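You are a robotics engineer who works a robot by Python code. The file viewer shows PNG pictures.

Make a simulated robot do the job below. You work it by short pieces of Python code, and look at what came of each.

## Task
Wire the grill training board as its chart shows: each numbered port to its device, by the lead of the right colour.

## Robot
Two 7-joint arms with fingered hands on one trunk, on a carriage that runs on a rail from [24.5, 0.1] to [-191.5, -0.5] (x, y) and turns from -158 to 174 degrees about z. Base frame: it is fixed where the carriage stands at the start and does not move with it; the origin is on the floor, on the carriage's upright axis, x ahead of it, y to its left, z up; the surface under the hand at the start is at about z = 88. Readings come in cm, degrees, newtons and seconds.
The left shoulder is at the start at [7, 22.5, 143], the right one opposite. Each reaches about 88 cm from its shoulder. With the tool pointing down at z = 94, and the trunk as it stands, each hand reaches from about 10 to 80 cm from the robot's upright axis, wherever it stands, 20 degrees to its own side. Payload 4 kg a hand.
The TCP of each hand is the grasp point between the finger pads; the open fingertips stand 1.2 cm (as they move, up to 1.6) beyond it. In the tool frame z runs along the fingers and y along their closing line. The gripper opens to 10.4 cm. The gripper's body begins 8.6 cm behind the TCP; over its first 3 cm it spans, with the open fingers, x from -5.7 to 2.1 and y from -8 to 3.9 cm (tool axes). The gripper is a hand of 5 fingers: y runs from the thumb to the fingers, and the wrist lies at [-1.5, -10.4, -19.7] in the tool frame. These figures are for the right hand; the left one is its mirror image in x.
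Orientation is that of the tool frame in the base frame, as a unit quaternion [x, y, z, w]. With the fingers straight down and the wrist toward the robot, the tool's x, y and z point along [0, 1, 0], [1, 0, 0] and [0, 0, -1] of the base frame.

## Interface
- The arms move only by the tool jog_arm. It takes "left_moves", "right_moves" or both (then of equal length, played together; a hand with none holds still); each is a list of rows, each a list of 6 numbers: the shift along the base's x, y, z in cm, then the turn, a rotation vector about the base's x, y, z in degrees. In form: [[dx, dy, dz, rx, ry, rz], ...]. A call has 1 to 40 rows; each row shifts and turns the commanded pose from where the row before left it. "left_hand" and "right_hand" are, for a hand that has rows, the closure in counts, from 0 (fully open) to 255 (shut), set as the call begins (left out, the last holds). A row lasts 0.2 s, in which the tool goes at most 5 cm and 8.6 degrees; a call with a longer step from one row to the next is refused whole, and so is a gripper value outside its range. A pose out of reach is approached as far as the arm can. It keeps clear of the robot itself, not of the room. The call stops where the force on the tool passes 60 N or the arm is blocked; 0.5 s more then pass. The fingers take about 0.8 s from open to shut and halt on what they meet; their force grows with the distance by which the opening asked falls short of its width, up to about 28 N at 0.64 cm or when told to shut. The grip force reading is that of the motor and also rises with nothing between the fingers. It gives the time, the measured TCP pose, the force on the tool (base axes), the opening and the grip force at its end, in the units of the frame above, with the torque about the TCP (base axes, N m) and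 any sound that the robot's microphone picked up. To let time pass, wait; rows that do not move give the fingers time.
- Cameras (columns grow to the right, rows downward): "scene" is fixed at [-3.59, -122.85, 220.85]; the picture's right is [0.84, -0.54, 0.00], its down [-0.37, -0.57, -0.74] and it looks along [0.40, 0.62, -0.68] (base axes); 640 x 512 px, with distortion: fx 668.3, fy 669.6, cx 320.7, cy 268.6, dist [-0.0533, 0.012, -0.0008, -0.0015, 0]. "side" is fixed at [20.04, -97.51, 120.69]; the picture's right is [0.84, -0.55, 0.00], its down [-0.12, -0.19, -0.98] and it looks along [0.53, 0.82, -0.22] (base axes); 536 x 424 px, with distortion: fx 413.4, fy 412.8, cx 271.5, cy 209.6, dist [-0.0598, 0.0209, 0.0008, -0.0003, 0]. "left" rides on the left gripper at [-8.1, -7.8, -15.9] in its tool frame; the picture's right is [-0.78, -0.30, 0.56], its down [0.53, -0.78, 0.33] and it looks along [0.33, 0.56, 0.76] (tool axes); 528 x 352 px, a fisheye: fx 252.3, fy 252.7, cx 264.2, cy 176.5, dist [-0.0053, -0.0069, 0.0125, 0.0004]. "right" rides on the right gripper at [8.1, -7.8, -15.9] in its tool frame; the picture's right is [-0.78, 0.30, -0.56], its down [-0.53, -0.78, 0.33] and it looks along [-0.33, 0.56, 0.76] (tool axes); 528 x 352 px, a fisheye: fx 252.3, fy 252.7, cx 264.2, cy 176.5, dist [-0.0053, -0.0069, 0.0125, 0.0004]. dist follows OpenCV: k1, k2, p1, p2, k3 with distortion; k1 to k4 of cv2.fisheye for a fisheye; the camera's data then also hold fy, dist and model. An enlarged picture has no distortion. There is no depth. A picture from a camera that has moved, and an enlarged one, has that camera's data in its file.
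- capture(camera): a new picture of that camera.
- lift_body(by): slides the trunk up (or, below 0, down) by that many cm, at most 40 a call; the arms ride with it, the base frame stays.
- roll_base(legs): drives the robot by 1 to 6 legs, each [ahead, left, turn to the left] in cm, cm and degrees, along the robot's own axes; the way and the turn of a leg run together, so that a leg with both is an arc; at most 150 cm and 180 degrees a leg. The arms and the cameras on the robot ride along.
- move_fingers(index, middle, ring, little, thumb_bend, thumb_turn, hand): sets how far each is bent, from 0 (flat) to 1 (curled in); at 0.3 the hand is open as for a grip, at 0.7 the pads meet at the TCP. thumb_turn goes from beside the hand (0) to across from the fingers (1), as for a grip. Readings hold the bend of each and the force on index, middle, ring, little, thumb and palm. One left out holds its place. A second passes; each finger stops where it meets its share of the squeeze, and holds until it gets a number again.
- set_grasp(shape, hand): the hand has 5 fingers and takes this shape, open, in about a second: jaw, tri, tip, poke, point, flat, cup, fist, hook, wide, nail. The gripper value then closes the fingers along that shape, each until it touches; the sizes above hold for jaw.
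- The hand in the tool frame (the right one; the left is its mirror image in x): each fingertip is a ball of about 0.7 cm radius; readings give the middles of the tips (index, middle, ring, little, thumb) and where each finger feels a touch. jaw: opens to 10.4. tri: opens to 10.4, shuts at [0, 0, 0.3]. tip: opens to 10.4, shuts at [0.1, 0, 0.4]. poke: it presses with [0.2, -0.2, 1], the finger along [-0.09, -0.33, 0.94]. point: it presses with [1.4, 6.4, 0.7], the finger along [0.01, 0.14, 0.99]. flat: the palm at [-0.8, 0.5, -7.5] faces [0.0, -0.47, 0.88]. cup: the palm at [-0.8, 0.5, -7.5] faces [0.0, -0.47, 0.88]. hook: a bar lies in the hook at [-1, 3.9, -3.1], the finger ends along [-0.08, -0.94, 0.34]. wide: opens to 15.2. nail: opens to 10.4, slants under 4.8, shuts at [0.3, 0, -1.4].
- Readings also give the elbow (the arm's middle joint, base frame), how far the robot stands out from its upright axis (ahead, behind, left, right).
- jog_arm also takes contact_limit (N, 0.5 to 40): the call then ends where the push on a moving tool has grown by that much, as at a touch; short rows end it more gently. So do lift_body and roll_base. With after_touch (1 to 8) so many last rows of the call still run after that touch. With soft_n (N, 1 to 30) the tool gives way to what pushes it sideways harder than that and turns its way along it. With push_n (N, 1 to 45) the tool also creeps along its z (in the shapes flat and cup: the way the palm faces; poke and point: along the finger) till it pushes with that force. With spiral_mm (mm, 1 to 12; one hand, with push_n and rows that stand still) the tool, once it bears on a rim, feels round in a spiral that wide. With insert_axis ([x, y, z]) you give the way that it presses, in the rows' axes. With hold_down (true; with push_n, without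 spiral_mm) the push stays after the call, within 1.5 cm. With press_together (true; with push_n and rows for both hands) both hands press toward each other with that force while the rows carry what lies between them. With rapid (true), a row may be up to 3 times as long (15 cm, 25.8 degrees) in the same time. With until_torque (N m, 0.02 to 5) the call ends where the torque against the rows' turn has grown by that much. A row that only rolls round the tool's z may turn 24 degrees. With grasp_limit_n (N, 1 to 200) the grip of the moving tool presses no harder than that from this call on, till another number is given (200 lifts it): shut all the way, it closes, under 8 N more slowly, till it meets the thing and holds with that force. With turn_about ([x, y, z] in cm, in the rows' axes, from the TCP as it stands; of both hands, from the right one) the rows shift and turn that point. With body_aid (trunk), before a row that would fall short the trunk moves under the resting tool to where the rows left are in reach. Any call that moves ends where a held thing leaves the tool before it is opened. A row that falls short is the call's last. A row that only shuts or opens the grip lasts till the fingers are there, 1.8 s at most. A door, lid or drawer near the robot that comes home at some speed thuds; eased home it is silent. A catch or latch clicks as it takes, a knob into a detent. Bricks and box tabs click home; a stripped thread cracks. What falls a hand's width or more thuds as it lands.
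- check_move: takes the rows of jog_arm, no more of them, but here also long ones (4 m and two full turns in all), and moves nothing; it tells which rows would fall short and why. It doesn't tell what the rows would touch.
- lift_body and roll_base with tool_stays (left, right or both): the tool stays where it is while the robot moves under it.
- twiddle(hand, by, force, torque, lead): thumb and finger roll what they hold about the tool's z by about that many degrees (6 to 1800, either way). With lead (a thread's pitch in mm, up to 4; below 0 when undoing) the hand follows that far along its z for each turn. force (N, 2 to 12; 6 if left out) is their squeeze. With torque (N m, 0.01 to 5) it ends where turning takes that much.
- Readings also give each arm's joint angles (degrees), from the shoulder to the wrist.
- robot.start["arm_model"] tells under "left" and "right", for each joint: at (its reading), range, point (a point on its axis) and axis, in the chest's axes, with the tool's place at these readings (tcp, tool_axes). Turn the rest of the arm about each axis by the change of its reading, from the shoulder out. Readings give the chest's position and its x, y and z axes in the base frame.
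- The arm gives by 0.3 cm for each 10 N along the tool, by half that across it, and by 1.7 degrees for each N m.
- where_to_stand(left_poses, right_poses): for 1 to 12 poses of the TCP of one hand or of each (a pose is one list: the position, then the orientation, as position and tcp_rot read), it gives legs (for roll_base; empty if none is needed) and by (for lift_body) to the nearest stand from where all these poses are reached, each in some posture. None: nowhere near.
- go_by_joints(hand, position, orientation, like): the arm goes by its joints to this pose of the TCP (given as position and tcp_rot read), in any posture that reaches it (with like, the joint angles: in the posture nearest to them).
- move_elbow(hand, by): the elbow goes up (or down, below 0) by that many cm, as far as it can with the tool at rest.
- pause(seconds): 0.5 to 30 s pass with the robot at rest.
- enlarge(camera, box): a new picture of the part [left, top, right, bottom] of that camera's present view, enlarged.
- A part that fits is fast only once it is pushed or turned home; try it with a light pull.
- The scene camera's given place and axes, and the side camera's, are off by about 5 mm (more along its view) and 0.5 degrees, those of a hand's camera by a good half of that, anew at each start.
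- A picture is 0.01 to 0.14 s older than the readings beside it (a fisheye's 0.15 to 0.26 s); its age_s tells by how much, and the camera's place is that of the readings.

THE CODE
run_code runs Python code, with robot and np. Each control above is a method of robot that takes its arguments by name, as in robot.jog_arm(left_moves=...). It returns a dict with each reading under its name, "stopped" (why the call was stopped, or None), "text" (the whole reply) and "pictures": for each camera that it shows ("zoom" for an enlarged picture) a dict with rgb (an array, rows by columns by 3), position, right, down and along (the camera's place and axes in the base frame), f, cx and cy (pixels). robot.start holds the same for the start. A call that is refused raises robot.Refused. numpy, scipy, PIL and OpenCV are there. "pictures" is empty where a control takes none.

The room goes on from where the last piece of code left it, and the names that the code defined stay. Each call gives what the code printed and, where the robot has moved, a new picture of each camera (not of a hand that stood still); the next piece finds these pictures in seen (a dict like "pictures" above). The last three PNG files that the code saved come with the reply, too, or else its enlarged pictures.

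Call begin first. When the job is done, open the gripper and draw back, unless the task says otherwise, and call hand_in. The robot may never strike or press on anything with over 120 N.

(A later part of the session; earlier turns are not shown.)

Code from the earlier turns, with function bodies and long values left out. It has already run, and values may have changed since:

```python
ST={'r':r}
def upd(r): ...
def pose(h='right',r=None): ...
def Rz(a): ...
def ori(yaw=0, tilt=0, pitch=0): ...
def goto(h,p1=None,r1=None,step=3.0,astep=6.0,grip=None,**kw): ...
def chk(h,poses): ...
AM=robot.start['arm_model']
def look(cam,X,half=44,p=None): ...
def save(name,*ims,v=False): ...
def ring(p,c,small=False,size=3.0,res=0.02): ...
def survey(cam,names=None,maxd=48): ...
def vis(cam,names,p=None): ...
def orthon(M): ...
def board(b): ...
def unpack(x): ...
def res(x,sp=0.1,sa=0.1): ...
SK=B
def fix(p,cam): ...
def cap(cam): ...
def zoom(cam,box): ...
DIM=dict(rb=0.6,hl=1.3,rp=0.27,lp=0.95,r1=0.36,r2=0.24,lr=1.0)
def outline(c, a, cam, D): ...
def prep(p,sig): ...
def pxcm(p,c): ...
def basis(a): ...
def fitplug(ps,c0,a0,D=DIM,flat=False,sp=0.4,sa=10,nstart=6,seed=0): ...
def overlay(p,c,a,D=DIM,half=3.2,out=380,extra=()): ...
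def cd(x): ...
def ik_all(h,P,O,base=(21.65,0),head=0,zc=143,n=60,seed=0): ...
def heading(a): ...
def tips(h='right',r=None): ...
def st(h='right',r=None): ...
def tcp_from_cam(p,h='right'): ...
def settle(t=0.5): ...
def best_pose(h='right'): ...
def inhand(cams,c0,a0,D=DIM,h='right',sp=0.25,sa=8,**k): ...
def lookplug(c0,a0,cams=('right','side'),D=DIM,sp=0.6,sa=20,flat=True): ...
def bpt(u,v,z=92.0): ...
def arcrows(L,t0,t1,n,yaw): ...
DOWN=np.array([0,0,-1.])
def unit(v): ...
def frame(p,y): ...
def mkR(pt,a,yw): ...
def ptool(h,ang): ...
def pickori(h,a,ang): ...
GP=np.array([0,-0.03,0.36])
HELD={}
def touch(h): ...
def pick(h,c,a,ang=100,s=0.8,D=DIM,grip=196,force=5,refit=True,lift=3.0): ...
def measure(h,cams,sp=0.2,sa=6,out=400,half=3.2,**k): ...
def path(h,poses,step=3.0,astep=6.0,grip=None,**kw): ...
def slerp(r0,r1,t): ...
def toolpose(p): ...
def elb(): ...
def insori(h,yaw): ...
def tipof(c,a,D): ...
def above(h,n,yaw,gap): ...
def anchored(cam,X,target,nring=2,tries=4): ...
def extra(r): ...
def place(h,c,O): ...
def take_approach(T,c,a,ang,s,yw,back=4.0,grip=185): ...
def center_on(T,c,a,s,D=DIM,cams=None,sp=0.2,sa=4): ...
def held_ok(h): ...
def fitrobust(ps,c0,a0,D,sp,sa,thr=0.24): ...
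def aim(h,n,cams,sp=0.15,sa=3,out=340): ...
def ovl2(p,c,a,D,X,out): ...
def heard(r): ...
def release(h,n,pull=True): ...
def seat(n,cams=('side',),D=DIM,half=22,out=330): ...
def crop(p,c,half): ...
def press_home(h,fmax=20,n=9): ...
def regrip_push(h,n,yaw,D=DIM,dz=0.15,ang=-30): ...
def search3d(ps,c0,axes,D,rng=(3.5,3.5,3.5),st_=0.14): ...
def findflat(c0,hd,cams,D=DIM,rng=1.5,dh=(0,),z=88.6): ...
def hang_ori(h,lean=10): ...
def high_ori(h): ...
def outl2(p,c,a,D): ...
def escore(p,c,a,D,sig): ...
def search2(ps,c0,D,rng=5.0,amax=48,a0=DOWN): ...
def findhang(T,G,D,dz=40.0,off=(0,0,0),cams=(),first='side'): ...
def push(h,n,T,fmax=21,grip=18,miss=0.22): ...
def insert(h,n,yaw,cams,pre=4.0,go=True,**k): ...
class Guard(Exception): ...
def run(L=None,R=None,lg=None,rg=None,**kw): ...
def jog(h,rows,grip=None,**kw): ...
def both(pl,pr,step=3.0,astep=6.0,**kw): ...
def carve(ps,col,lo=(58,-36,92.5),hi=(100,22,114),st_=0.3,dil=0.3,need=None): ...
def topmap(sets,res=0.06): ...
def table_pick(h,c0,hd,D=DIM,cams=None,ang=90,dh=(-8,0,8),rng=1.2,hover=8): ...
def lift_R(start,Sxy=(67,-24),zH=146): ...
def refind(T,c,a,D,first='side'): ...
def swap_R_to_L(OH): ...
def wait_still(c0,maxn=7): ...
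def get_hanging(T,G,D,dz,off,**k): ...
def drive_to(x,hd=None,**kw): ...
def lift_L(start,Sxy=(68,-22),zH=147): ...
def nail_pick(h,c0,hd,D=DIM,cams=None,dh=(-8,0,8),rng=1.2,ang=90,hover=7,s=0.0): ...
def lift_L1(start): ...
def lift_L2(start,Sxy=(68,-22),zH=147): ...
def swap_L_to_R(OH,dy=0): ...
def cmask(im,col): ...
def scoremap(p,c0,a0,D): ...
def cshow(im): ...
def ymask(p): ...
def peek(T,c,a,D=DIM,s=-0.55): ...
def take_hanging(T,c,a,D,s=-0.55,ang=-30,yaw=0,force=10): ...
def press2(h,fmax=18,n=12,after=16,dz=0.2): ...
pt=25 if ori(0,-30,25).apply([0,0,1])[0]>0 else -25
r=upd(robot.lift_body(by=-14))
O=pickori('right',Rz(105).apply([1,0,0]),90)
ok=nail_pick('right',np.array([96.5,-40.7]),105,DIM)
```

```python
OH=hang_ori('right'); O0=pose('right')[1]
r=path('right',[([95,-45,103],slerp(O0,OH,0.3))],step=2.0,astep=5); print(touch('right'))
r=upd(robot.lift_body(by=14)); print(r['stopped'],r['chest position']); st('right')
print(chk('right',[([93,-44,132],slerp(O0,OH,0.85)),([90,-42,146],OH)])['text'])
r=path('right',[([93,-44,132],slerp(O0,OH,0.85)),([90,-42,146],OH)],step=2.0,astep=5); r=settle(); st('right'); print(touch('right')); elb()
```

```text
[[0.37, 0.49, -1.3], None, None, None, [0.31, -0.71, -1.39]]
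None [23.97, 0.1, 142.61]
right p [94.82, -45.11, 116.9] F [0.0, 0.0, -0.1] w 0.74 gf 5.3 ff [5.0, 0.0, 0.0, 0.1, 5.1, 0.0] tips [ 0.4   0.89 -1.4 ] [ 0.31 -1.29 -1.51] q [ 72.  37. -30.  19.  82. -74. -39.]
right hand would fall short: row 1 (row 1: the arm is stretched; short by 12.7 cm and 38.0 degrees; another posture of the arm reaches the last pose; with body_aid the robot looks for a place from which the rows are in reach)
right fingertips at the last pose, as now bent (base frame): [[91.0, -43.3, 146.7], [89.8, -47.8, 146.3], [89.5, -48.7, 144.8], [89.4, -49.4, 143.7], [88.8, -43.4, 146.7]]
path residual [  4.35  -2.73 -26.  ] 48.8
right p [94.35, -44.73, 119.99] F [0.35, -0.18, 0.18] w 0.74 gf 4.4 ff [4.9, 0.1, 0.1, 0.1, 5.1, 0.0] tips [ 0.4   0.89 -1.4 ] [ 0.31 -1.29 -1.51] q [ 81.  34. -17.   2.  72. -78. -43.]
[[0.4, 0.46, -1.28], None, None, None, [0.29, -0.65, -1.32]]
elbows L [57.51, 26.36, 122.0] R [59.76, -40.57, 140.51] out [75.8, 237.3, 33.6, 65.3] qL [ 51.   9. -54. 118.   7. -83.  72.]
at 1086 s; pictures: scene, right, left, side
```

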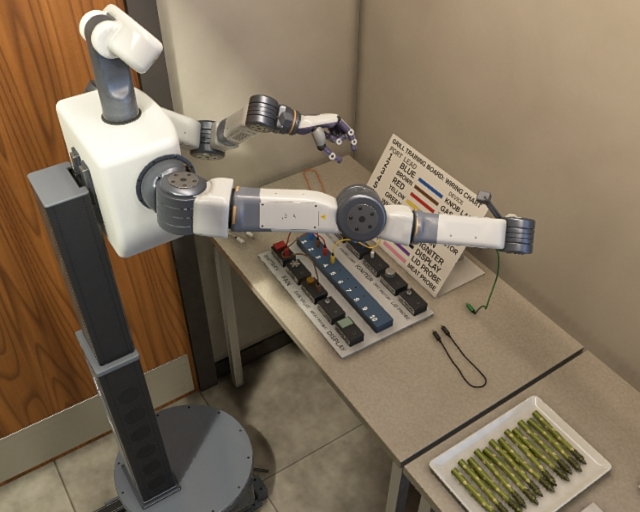

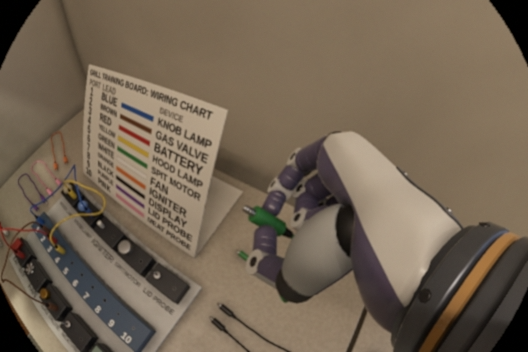

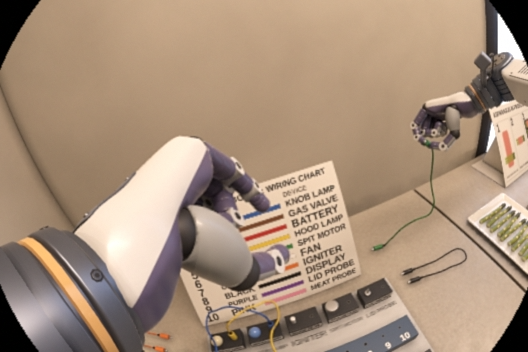

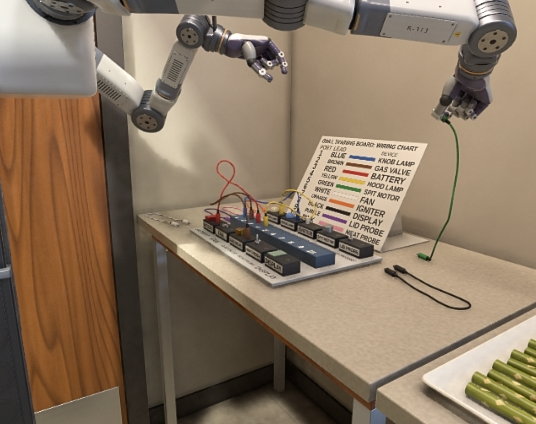

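```python
O1=pose('right')[1]
c1=[([91,-44,124],slerp(O1,Rz(-30)*OH,0.4)),([89,-43,134],Rz(-30)*OH),([84,-40,146],Rz(-15)*OH)]
tx=chk('right',c1)['text']; print(tx)
if 'every row' in tx:
    r=path('right',c1,step=1.5,astep=4); r=settle(); st('right'); print(touch('right')); elb()
```

```text
every row is in reach
right fingertips at the last pose, as now bent (base frame): [[84.5, -41.6, 146.6], [82.2, -45.5, 146.2], [81.7, -46.4, 144.6], [81.4, -47.0, 143.5], [82.3, -41.1, 146.6]]
right p [83.87, -40.19, 145.92] F [-0.04, -0.1, -0.19] w 0.74 gf 4.8 ff [4.8, 0.0, 0.0, 0.1, 5.0, 0.0] tips [ 0.4   0.89 -1.4 ] [ 0.31 -1.29 -1.51] q [ 38.  49.  14.  86.  95. -72.  48.]
[[0.39, 0.51, -1.33], None, None, None, [0.29, -0.75, -1.43]]
elbows L [57.51, 26.36, 122.0] R [46.05, -48.38, 126.79] out [64.4, 237.3, 33.6, 63.0] qL [ 51.   9. -54. 118.   7. -83.  72.]
at 1096 s; pictures: scene, right, side
```

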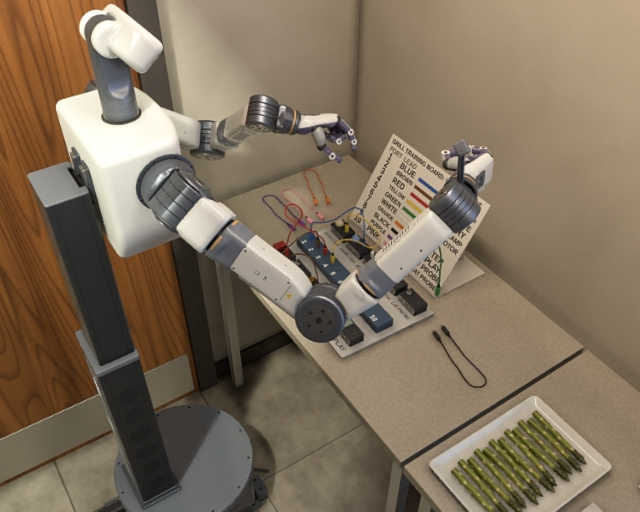

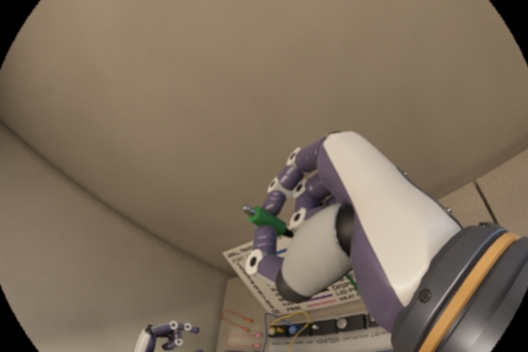

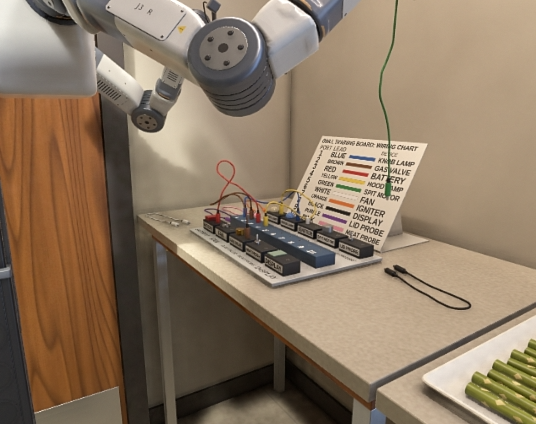

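```python
r=path('right',[([78,-28,146],OH)],step=1.0)
drive_to(23.9,-15); elb()
r=goto('left',[67,-13,109],ori(0,-30),grip=180); elb()
r=path('right',[([67,-24,146],OH)],step=1.0); st('right'); r=settle(3)
ok=get_hanging('left','right',DIM,39.6,(0,0,0)); print(ok); elb()
```

```text
base [24.25, 0.1, -14.6] None L [73.32, -23.73, 131.11] R [69.06, -41.03, 146.05] [63.16, 16.89, 122.1]
elbows L [63.16, 16.89, 122.1] R [33.6, -50.88, 124.06] out [59.4, 232.7, 33.5, 72.8] qL [ 51.   9. -54. 118.   7. -83.  72.]
elbows L [51.88, 27.74, 113.76] R [33.66, -50.66, 124.11] out [59.4, 232.7, 41.2, 72.8] qL [ 22.  22. -56. 124.   0. -82.  89.]
right p [67.05, -24.09, 145.87] F [0.1, 0.2, -0.3] w 0.73 gf 5.0 ff [4.8, 0.0, 0.0, 0.0, 4.8, 0.0] tips [ 0.4   0.89 -1.4 ] [ 0.31 -1.29 -1.51] q [ 38.  36.  -2. 117.  97. -70.  64.]
still [0]
search [ 67.351 -26.029 106.76 ] [-0.001 -0.014 -1.   ] 0.61 rel [  0.291  -1.949 -39.11 ]
hang [ 67.35  -26.036 106.762] [-0.001 -0.014 -1.   ] [0.6, 0.64]
take err [ 0.07  -0.109  0.126] outward 0.11 score 0.43
take err [-0.107  0.098 -0.106] outward -0.10 score 0.42
left p [67.37, -25.87, 107.82] F [0.03, 0.0, -0.01] w 0.65 gf 4.2 ff [4.1, 0.0, 0.0, 0.1, 3.8, 0.0] tips [-0.12  1.    0.37] [ 0.03 -1.34  0.24] q [ 28.   3. -61. 103.  -6. -80.  90.]
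[[0.06, 0.52, 0.43], None, None, None, [0.06, -0.69, 0.18]]
True
elbows L [53.04, 15.48, 113.62] R [37.56, -47.43, 122.38] out [54.2, 232.7, 29.3, 72.8] qL [ 28.   3. -61. 103.  -6. -80.  90.]
at 1126 s; pictures: scene, right, left, side, a.png
```

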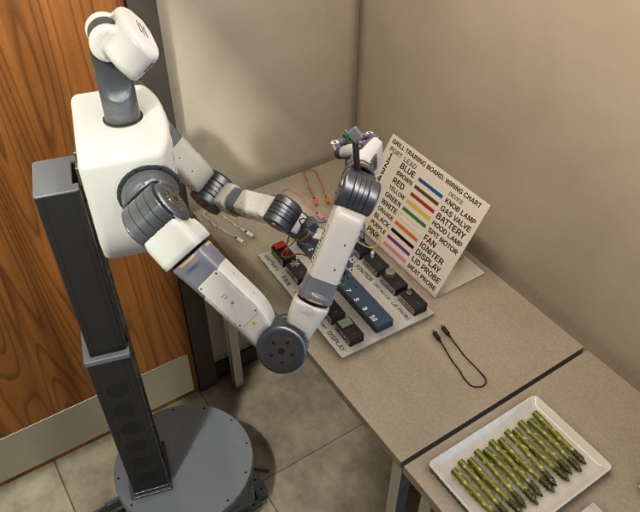

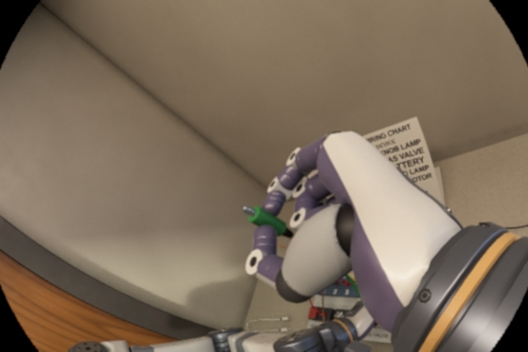

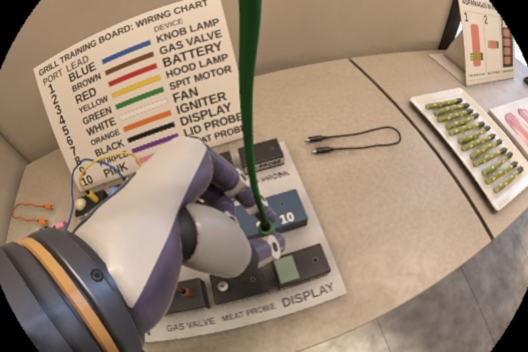

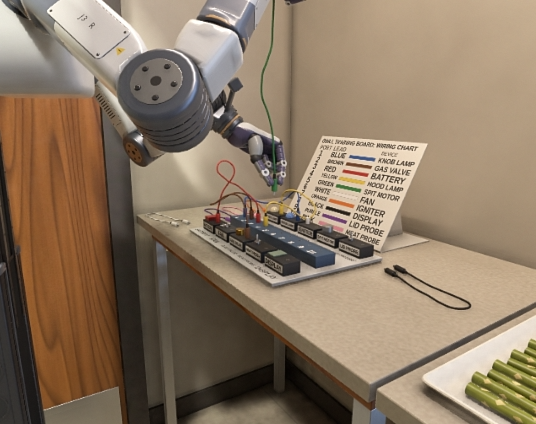

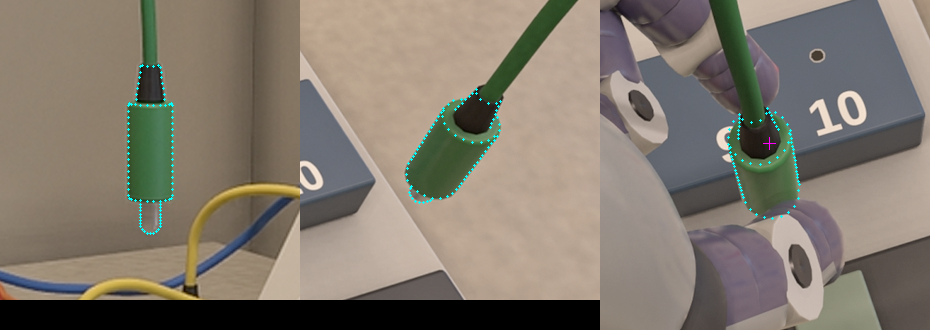

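```python
r=jog('left',[[0]*6]*4,grip=255,grasp_limit_n=11); st('left'); print(touch('left'))
c,a=ST['hang']
c2,a2,e,im=peek('left',c,a)
def reseat_grip(T,c,a,D=DIM,s=-0.55,force=10,bias=0.0):
    r=jog(T,[[0]*6]*3,grip=207); r=settle(2.0); ims=[]
    for k in range(5):
        c2,a2,e,im=peek(T,c,a,D,s); P,R=pose(T); u=R.apply([0,0,1.]); u=unit(u-a2*(u@a2)); e=e+bias*u
        if abs(e@u)<0.07 and np.linalg.norm(e)<0.25: break
        r=jog(T,[list(e*0.75)+[0,0,0]]+[[0]*6]*2); r=settle(0.6)
    r=jog(T,[[0]*6]*8,grip=255,grasp_limit_n=3); st(T); r=jog(T,[[0]*6]*4,grip=255,grasp_limit_n=force); st(T); print(touch(T))
    f=np.array(ST['r'][T+'_fingertips']); at=R.inv().apply(a2); HELD[T]=(GP+[0,(f[0,1]+f[4,1])/2,0]-s*at,at,D); return im
if ST['r']['left_finger forces'][0]<7:
    im2=reseat_grip('left',c,a); c2,a2,e,im3=peek('left',c,a); save('a.png',im,im2,im3)
```

```text
left p [67.37, -25.87, 107.82] F [0.0, 0.06, 0.32] w 0.64 gf 5.1 ff [4.3, 0.0, 0.0, 0.1, 4.0, 0.0] tips [-0.12  1.    0.37] [-0.02 -1.17  0.32] q [ 28.   3. -61. 103.  -6. -80.  90.]
[[0.02, 0.54, 0.36], None, None, None, [0.12, -0.7, 0.15]]
err tool [ 0.38  -0.118 -0.098] outward -0.38 score 0.29 tips [-0.12  1.    0.37] [-0.02 -1.17  0.32]
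err tool [ 0.425 -0.123 -0.125] outward -0.43 score 0.38 tips [0.03 1.69 0.39] [ 0.01 -1.77  0.34]
err tool [-0.016 -0.123 -0.106] outward -0.04 score 0.41 tips [0.03 1.69 0.39] [ 0.01 -1.77  0.34]
left p [67.28, -25.47, 107.61] F [0.01, -0.03, -0.03] w 0.67 gf 3.3 ff [4.3, 0.0, 0.1, 0.1, 4.4, 0.0] tips [-0.1   0.97  0.47] [-0.08 -1.31  0.36] q [ 28.   3. -61. 103.  -6. -80.  90.]
left p [67.28, -25.48, 107.61] F [-0.04, -0.11, -0.03] w 0.46 gf 9.9 ff [10.7, 0.0, 0.1, 0.0, 10.6, 0.0] tips [-0.17  0.84  0.47] [ 0.02 -1.22  0.27] q [ 28.   3. -61. 103.  -6. -80.  90.]
[[-0.14, 0.47, 0.45], None, None, None, [0.01, -0.75, 0.37]]
err tool [-0.114  0.038 -0.023] outward 0.09 score 0.29 tips [-0.17  0.84  0.47] [ 0.02 -1.22  0.27]
at 1135 s; pictures: scene, left, side, a.png
```

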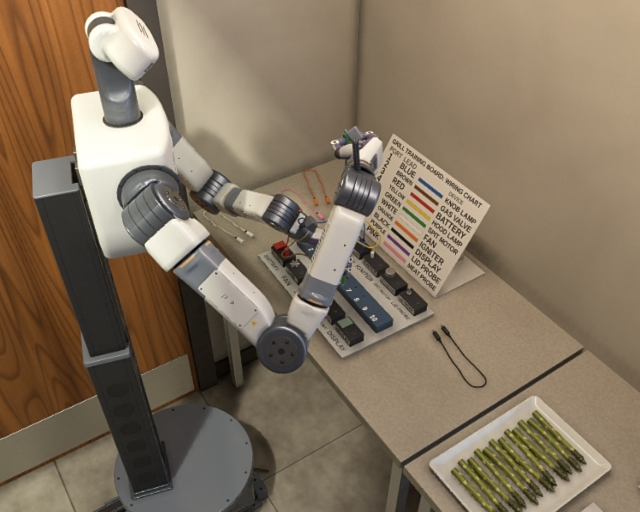

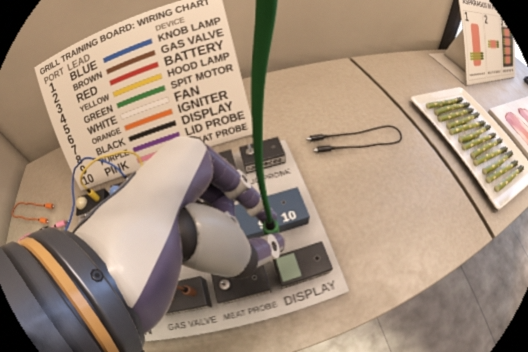

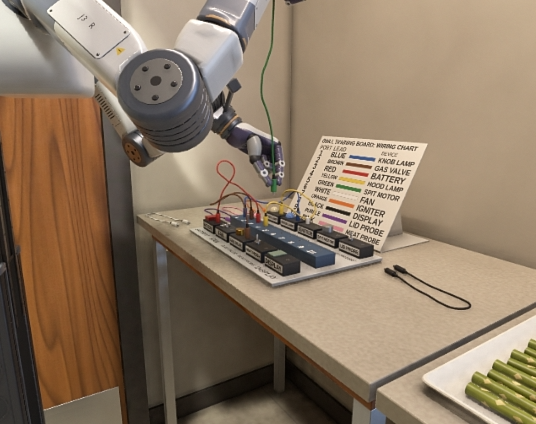

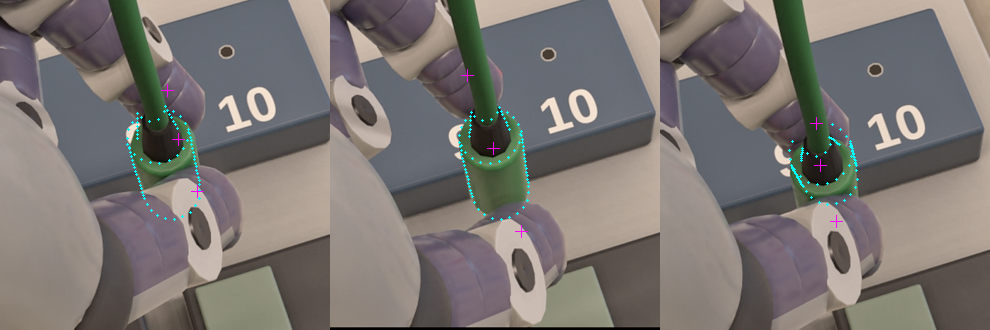

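```python
def take_hanging(T,c,a,D,s=-0.55,ang=-30,yaw=0,force=10):
    P,O,u=take_approach(T,c,a,ang,s,Rz(yaw).apply([1,0,0]))
    r=goto(T,P-3.5*u,O,step=2,grip=185); p,R=best_pose(T); d=P-p
    r=jog(T,[list(d/5)+[0,0,0]]*5); r=settle(1.5)
    c2,a2,e,im=peek(T,c,a,D,s); t=[im]
    if np.linalg.norm(e)>1.0: print('far off'); return False,t
    r=jog(T,[list(e*0.8)+[0,0,0]]); c=c2
    for k in range(3):
        im=reseat_grip(T,c,a,D,s,force); t=[im]
        f=ST['r'][T+'_finger forces']
        if held_ok(T) and min(f[0],f[4])>0.7*force: return True,t
    return False,t
def swap_R_to_L(OH):
    OL=high_ori('left')
    r=both(([69,-12,118],slerp(pose('left')[1],OL,0.5)),([67,-30,134],OH),step=2.5)
    r=both(([71,-12,132],OL),([67,-32,125],OH),step=2.5)
    r=both(([71,-17,142],OL),([66,-25,120],OH),step=2.0); elb(); st('left')
    r=jog('right',[[0]*6]*3,grip=150); HELD.pop('right')
    r=goto('right',[66,-31,119],OH); r=upd(robot.set_grasp(shape='tip',hand='right'))
    r=path('right',[([66,-29,108],ori(0,30))],grip=180); r=upd(robot.move_elbow(hand='right',by=-8)); r=settle(4)
r=jog('right',[[0,0,-1,0,0,0]]*2)
c1,a1,t=measure('left',['left','side'],out=330,sp=0.15,sa=4); save('b.png',*t)
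swap_R_to_L(OH)
ok=get_hanging('right','left',DIM,35.5,(-6,0,0)); print(ok); elb()
```

```text
plug [ 66.857 -25.71  106.748] [ 0.003 -0.015 -1.   ] score 0.39 [0.26, 0.52] in tool [ 0.217 -0.35   0.82 ] [0.497 0.01  0.868] angle 29.8
elbows L [70.29, 19.48, 143.33] R [25.85, -38.97, 112.82] out [53.7, 232.7, 37.6, 72.8] qL [ 89.  17. -66. 123.  42. -92.   1.]
left p [70.98, -17.15, 141.8] F [0.2, -0.1, 0.2] w 0.39 gf 9.6 ff [10.8, 0.0, 0.1, 0.0, 10.6, 0.0] tips [-0.07  0.94  0.4 ] [ 0.06 -1.23  0.29] q [ 89.  17. -66. 123.  42. -92.   1.]
still [4792, 4687, 0]
search [ 64.461 -17.14  106.645] [-0.006 -0.337 -0.942] 0.59 rel [ -6.519  -0.14  -35.265]
hang [ 64.444 -17.154 106.663] [ 0.002 -0.322 -0.947] [0.61, 0.61]
err tool [-0.103  0.03  -0.086] outward -0.13 score 0.54 tips [0.08 2.04 0.43] [-0.01 -2.17  0.3 ]
err tool [-0.139  0.201  0.199] outward -0.03 score 0.49 tips [0.15 1.67 0.39] [-0.03 -1.8   0.28]
err tool [ 0.    -0.027 -0.006] outward -0.00 score 0.46 tips [0.15 1.67 0.39] [-0.03 -1.8   0.28]
right p [64.75, -17.13, 107.48] F [-0.11, -0.06, 0.17] w 0.7 gf 2.9 ff [2.9, 0.1, 0.0, 0.0, 2.9, 0.0] tips [0.05 1.1  0.37] [ 0.01 -1.23  0.35] q [  6.  14. -26. 126.  14. -86.  24.]
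right p [64.75, -17.13, 107.48] F [0.26, -0.01, 0.21] w 0.73 gf 10.1 ff [9.1, 0.0, 0.1, 0.1, 9.2, 0.0] tips [0.05 1.1  0.37] [ 0.06 -1.18  0.22] q [  6.  14. -26. 126.  14. -86.  24.]
[[0.08, 0.66, 0.34], None, None, None, [0.1, -0.59, 0.34]]
True
elbows L [70.29, 19.48, 143.33] R [28.38, -31.78, 110.22] out [51.7, 232.7, 37.7, 72.8] qL [ 89.  17. -66. 123.  42. -92.   1.]
at 1182 s; pictures: scene, right, left, side, b.png, a.png
```

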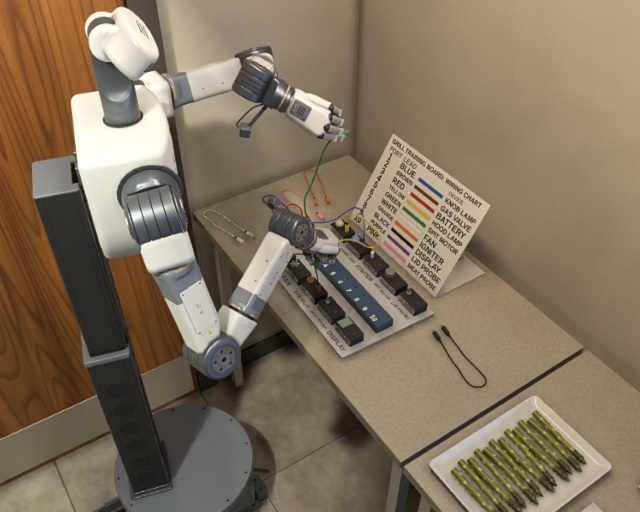

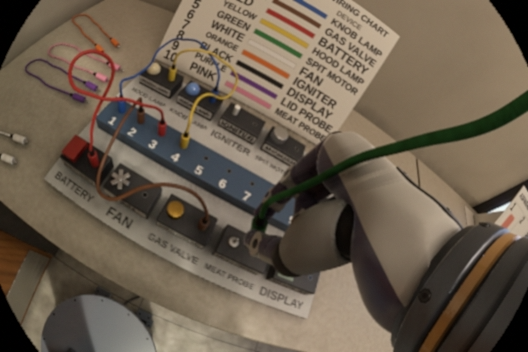

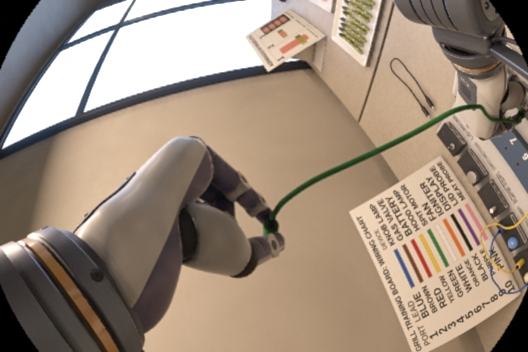

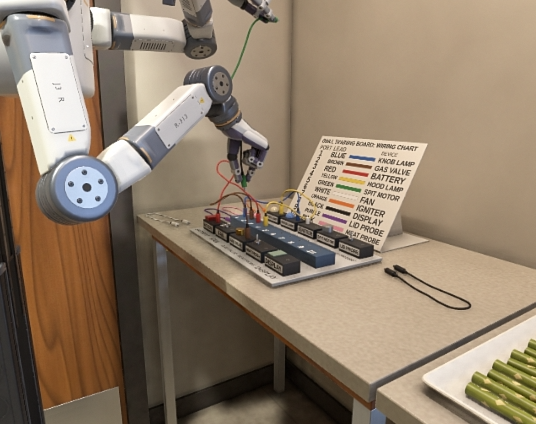

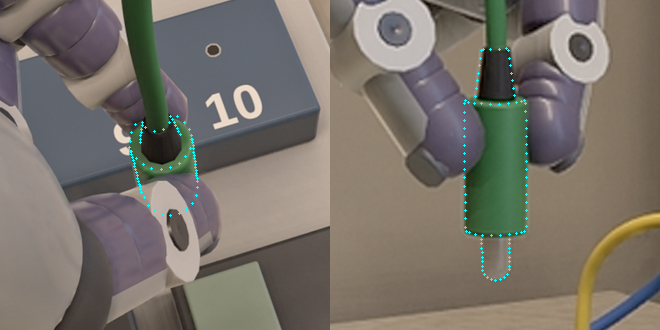

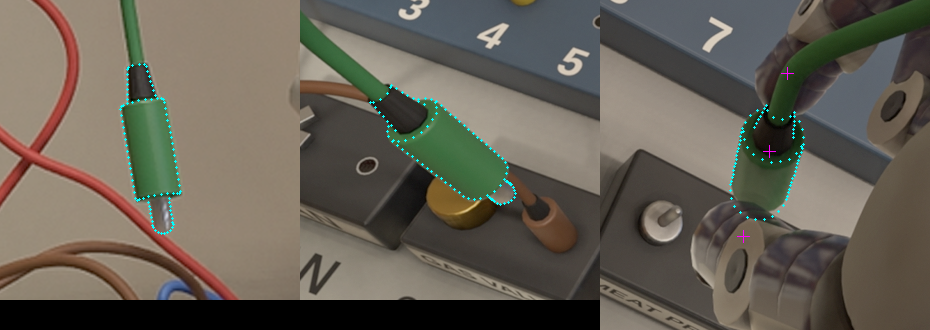

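```python
def down_from_L_high(pl=(80,4,114),pr=(72,-20,109),yl=-10,yr=-10):
    r=jog('left',[[0,0,-1,0,0,0]]*3)
    r=both(([71,-8,128],insori('left',-50)),([67,-24,109],insori('right',yr)),step=2.5); elb()
    r=upd(robot.move_elbow(hand='left',by=-20)); elb()
    r=both((list(pl),insori('left',yl)),(list(pr),insori('right',yr)),step=2.5); elb(); r=settle(0.8)
def measure_both():
    c1,a1,t1=measure('left',['left','right','side'],out=300,sp=0.15,sa=5)
    c2,a2,t2=measure('right',['right','left','side'],out=300,sp=0.15,sa=5)
    save('a.png',np.hstack(t1),np.hstack(t2),v=True); st('left'); st('right')
down_from_L_high(); measure_both()
```

```text
elbows L [60.93, 23.73, 119.47] R [24.93, -33.62, 110.35] out [55.2, 232.7, 39.2, 72.8] qL [  42.   18.  -20.  115.   65. -100.   29.]
elbows L [58.3, 15.36, 117.54] R [24.8, -33.74, 110.13] out [55.3, 232.7, 28.6, 72.8] qL [  38.    2.   -7.  115.   52. -114.   19.]
elbows L [48.16, 28.18, 111.83] R [29.51, -31.64, 110.06] out [57.3, 232.7, 39.5, 72.8] qL [ 14.  18.  -2. 118.  35. -84.  31.]
plug [ 79.646   3.796 113.006] [-0.024  0.093 -0.995] score 0.42 [0.34, 0.43, 0.55] in tool [ 0.302 -0.329  0.875] [ 0.566 -0.03   0.824] angle 34.5
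plug [ 71.858 -19.776 108.282] [ 0.072 -0.05  -0.996] score 0.45 [0.26, 0.63, 0.48] in tool [-0.125 -0.12   0.764] [-0.517 -0.018  0.856] angle -31.1
left p [80.04, 3.84, 113.92] F [-0.24, -0.08, -0.06] w 0.47 gf 9.8 ff [10.8, 0.0, 0.0, 0.0, 10.7, 0.1] tips [-0.16  1.    0.53] [ 0.03 -1.27  0.36] q [ 14.  18.  -2. 118.  35. -84.  31.]
right p [71.94, -20.0, 109.07] F [-0.31, 0.04, 0.03] w 0.82 gf 9.7 ff [10.0, 0.0, 0.0, 0.1, 9.9, 0.0] tips [0.06 0.99 0.46] [ 0.11 -1.18  0.17] q [  8.  12. -15. 116.  27. -71.  27.]
at 1201 s; pictures: scene, right, left, side, a.png
```

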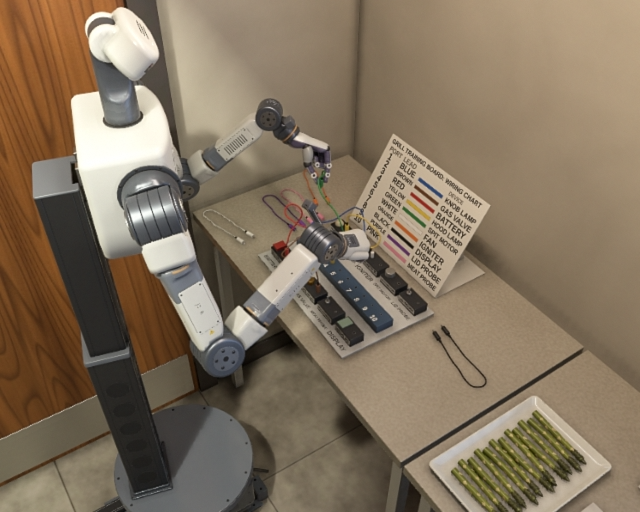

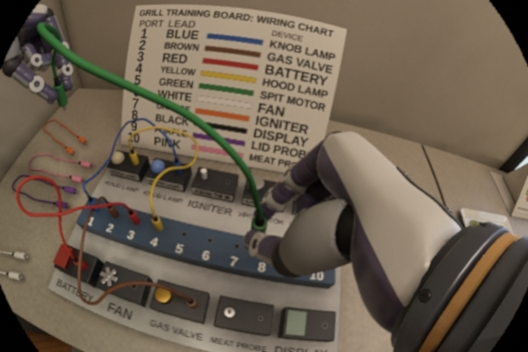

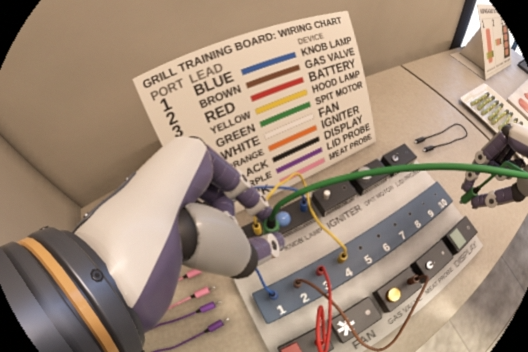

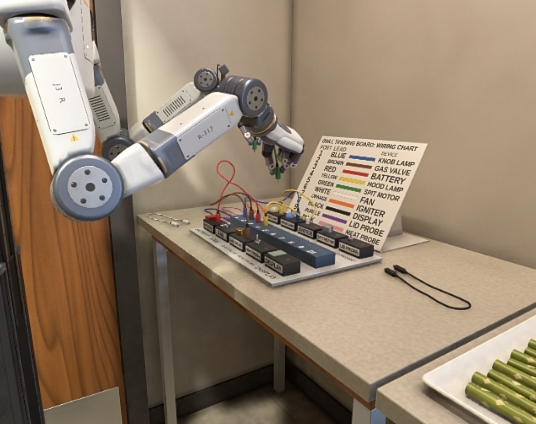

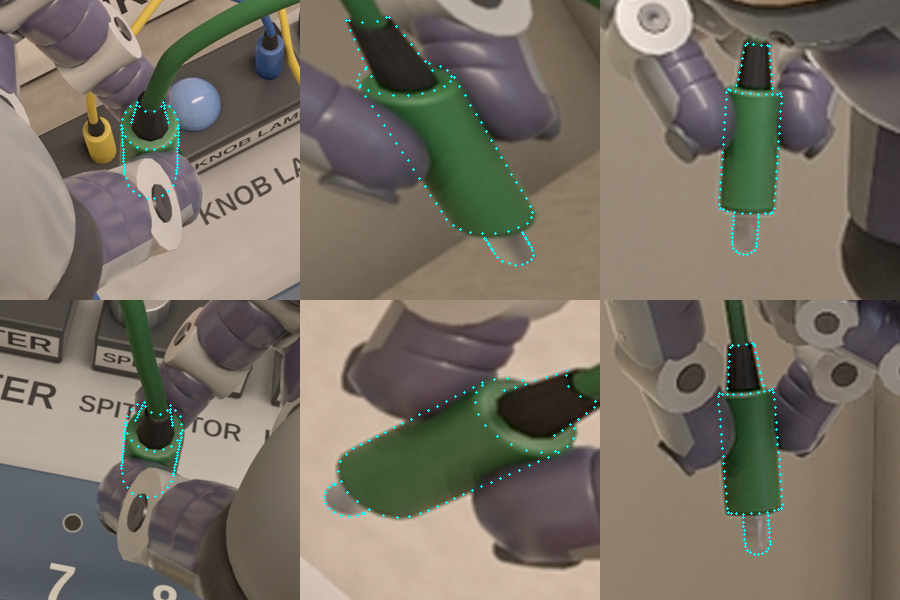

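```python
def push(h,n,T,fmax=16.5,grip=17,miss=0.22,after=17):
    d=SK[n]-T; log=[]; snap=False
    r=jog(h,[[d[0],d[1],d[2]+0.3,0,0,0]]+[[0]*6]*2); z0=pose(h)[0][2]-0.3
    if r[h+'_mean force'][2]>2.5: print('early contact',r[h+'_mean force']); return False
    tight=False; cmd=-0.3
    for i in range(24):
        dz=0.3 if i<2 else 0.2; F=np.array(ST['r'][h+'_mean force']); lat=F[:2]*0.04 if np.hypot(F[0],F[1])>1.1 else np.zeros(2)
        r=jog(h,[[lat[0],lat[1],-dz,0,0,0]]+[[0]*6]*2); F=np.array(r[h+'_mean force']); hd=heard(r); cmd+=dz; dep=z0-pose(h)[0][2]
        log.append('%.2f:%.1f%s%s'%(dep,F[2],'(%.1f,%.1f)'%(F[0],F[1]) if np.hypot(F[0],F[1])>1.1 else '','*'+hd[0][7:] if hd else ''))
        if r['stopped']: break
        if any('snap' in x for x in hd): snap=True
        if not tight and F[2]>4.5 and dep<miss and cmd<0.6: log.append('MISS?'); break
        if F[2]>(after if snap else fmax) or np.hypot(F[0],F[1])>5: break
        if not tight and F[2]>3 and dep>=miss:
            r=jog(h,[[0]*6]*2,grip=255,grasp_limit_n=grip); tight=True
    print(' '.join(log)); return snap
r=goto('left',[82,4,112],insori('left',-10))
ok=insert('right',5,-10,['right','left','side']); print(ok)
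```

```text
tip-socket [-0.054  0.114  0.756] axis [ 0.005  0.044 -0.999] scores [0.31, 0.43, 0.54] anch [1, 1, 1]
-0.01:-0.8 0.40:1.8 0.25:3.9 0.41:4.6 0.64:5.8 0.59:7.4(1.2,-0.3) 0.61:9.0 0.84:11.0 0.87:12.2 1.11:11.6(-2.0,-0.2)*snap 1.14:14.3 1.24:15.5 1.28:18.1(-0.6,-1.1)
pull [2.4, 1.68, 0.87] []
right p [76.29, -14.99, 98.89] F [-0.4, -0.4, 0.6] w 1.94 gf 0.1 ff [0.0, 0.0, 0.1, 0.0, 0.0, 0.0] tips [0.   1.77 0.38] [ 0.05 -1.77  0.2 ] q [ 20.  20. -40.  94.  28. -49.  45.]
seat 5 off [-0.    -0.026 -0.083] axis [-0.041 -0.058 -0.998] 0.58
True
at 1224 s; pictures: scene, right, left, side, a.png
```

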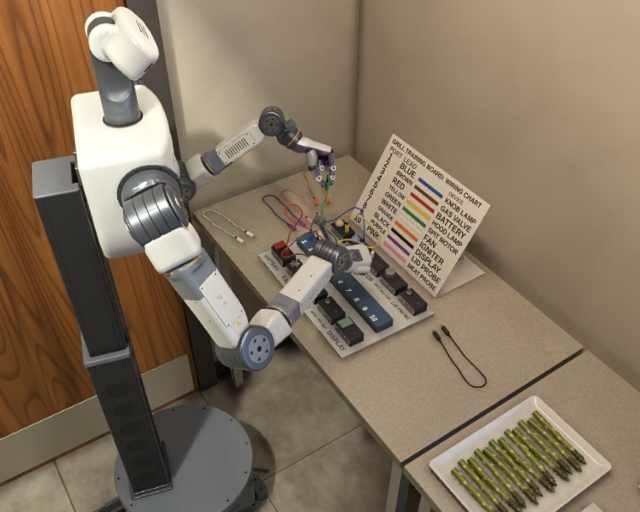

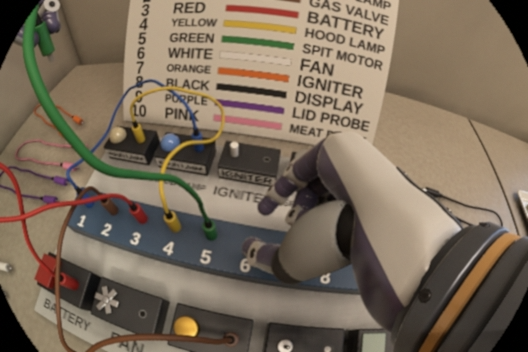

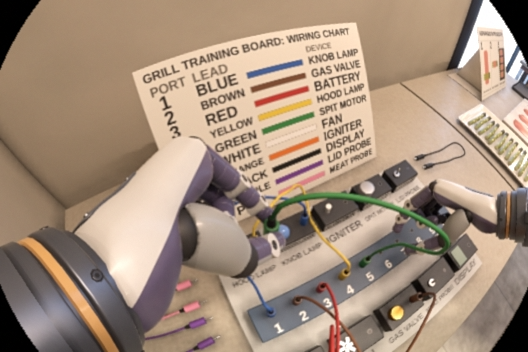

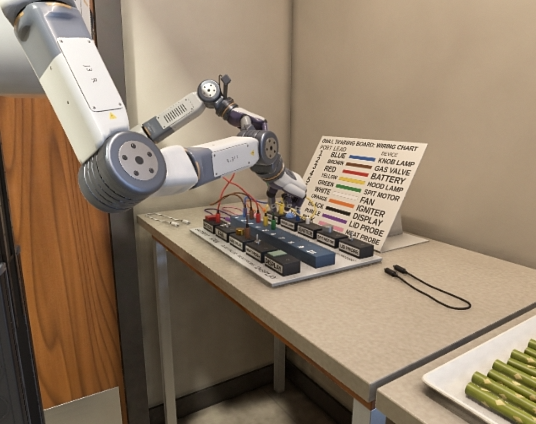

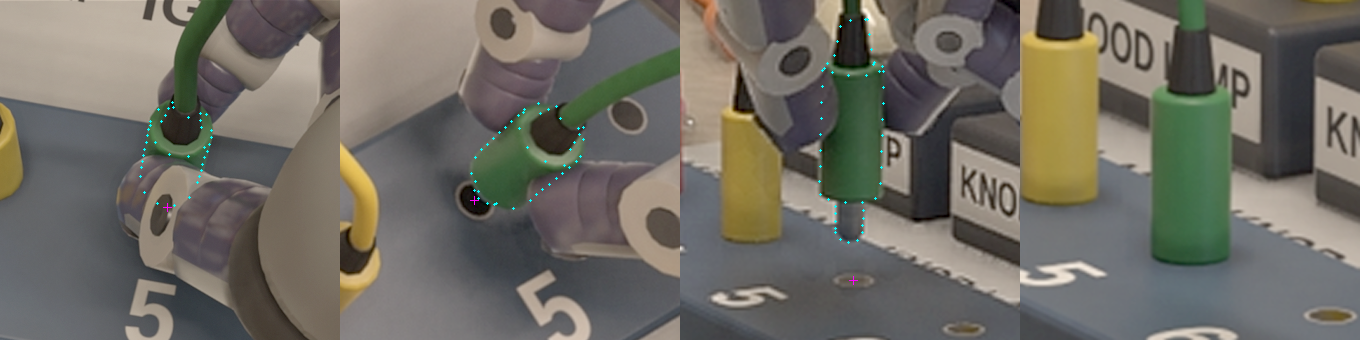

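```python
r=path('right',[([76,-22,106],pose('right')[1]),([76,-44,112],ori(0,30))],grip=180); elb()
P,O=above('left','spit',-10,10)
r=path('left',[([86,-10,113],O),(P,O)],step=2); r=settle(); elb()
c1,a1,t1=measure('left',['left','right','side'],out=300,sp=0.12,sa=4); st('left')
save('a.png',*t1)
```

```text
elbows L [47.07, 27.63, 111.47] R [34.03, -50.53, 124.25] out [67.4, 232.7, 38.7, 72.8] qL [ 12.  17.   1. 112.  39. -76.  27.]
elbows L [58.82, 14.96, 117.39] R [34.31, -50.25, 124.14] out [71.7, 232.7, 31.3, 72.8] qL [ 40.   4. -41.  69.  23. -48.  54.]
plug [ 87.888 -23.362 104.354] [-0.036 -0.015 -0.999] score 0.39 [0.21, 0.43, 0.59] in tool [ 0.305 -0.235  0.909] [ 0.552 -0.063  0.832] angle 33.6
left p [88.15, -23.12, 105.36] F [0.2, 0.01, -0.19] w 0.45 gf 10.4 ff [10.3, 0.1, 0.0, 0.0, 10.3, 0.0] tips [-0.16  1.    0.53] [-0.13 -1.15  0.26] q [ 40.   4. -41.  69.  23. -48.  54.]
at 1234 s; pictures: scene, right, left, side, a.png
```

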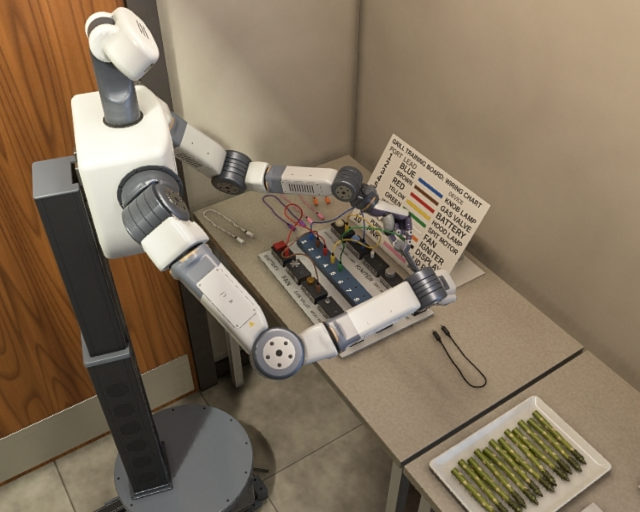

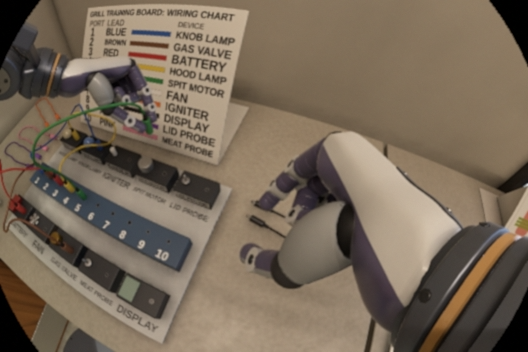

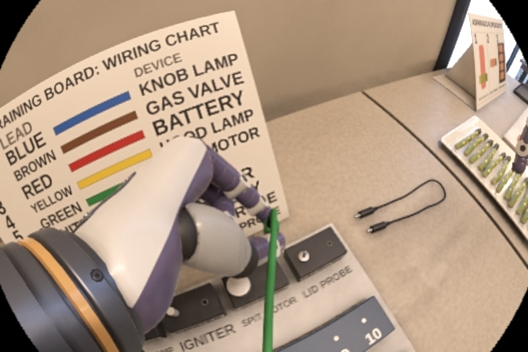

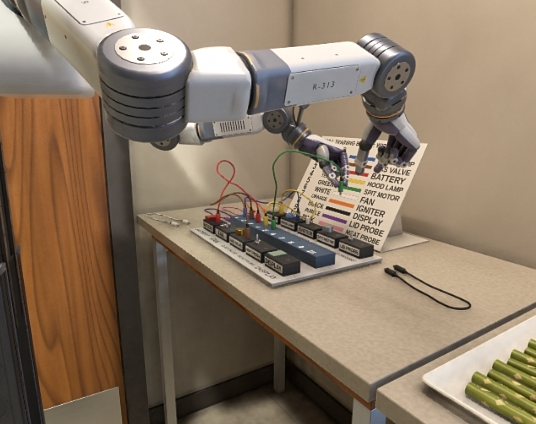

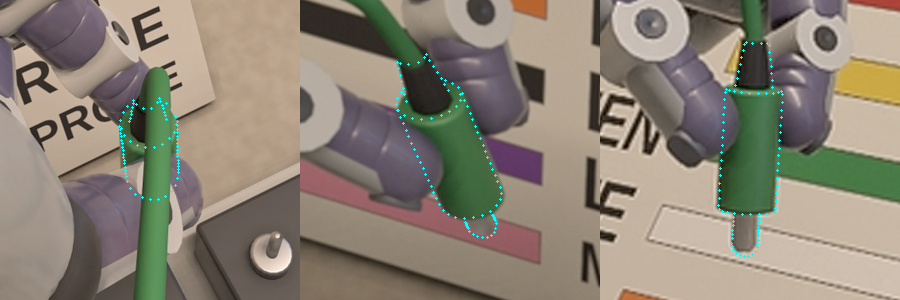

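```python
ok=insert('left','spit',-10,['left','right','side']); print(ok); elb()
```

```text
tip-socket [ 0.154 -0.005  1.026] axis [ 0.033  0.038 -0.999] scores [0.33, 0.39, 0.59] anch [2, 1, 1]
0.10:-0.3 0.40:1.8 0.40:2.9 0.60:5.0 0.75:6.0 0.70:8.5 0.75:9.5 0.81:10.7 0.78:13.8(-0.7,1.1) 0.81:15.4 0.95:17.9(0.7,1.4)
False
elbows L [57.17, 12.9, 116.77] R [34.31, -50.25, 124.14] out [71.2, 232.7, 29.1, 72.8] qL [ 37.  -1. -43.  49.  22. -27.  48.]
at 1246 s; pictures: scene, left, side, a.png
```

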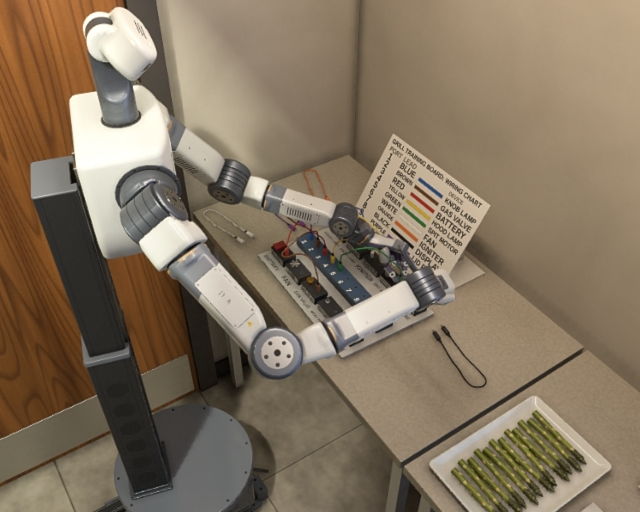

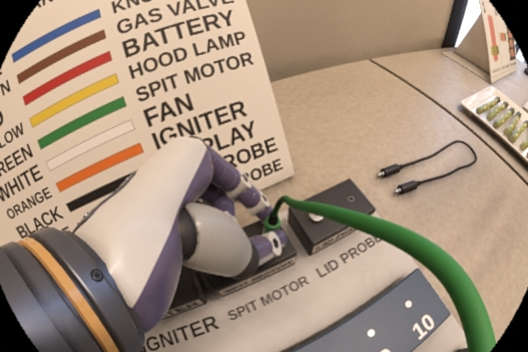

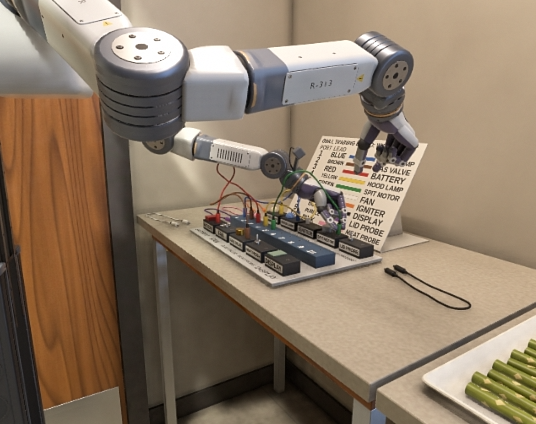

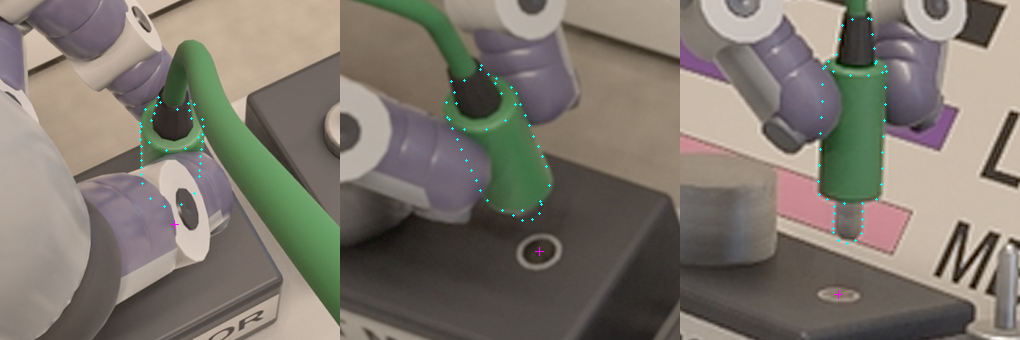

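```python
h='left'; n='spit'
def inspect_in(n,cams=('side','right','left'),D=DIM,out=450,z=1.5):
    ps=[look(cm,SK[n]+[0,0,1.5],22 if cm=='side' else 44) for cm in cams]
    c3,a3,s=fitplug(ps,SK[n]+[0,0,z],DOWN,dict(D,lp=0.2),sp=0.2,sa=4); print('plug rel',c3-SK[n],a3,round(s,2))
    save('a.png',*[overlay(p,c3,a3,dict(D,lp=0.2),half=3.5,out=out) for p in ps]); return c3,a3
r=settle(); st(h); print(touch(h)); c3,a3=inspect_in(n,z=1.7)
```

```text
left p [87.81, -23.13, 94.3] F [0.58, 1.55, 17.69] w 0.48 gf 17.2 ff [19.8, 0.0, 0.1, 0.0, 19.7, 0.0] tips [-0.18  0.91  0.49] [-0.25 -1.12  0.3 ] q [ 37.  -1. -43.  49.  22. -27.  48.]
[[-0.15, 0.61, 0.44], None, None, None, [-0.23, -0.59, 0.35]]
plug rel [-0.114 -0.315  1.755] [ 0.042  0.121 -0.992] 0.37
at 1247 s; pictures: scene, side, a.png
```

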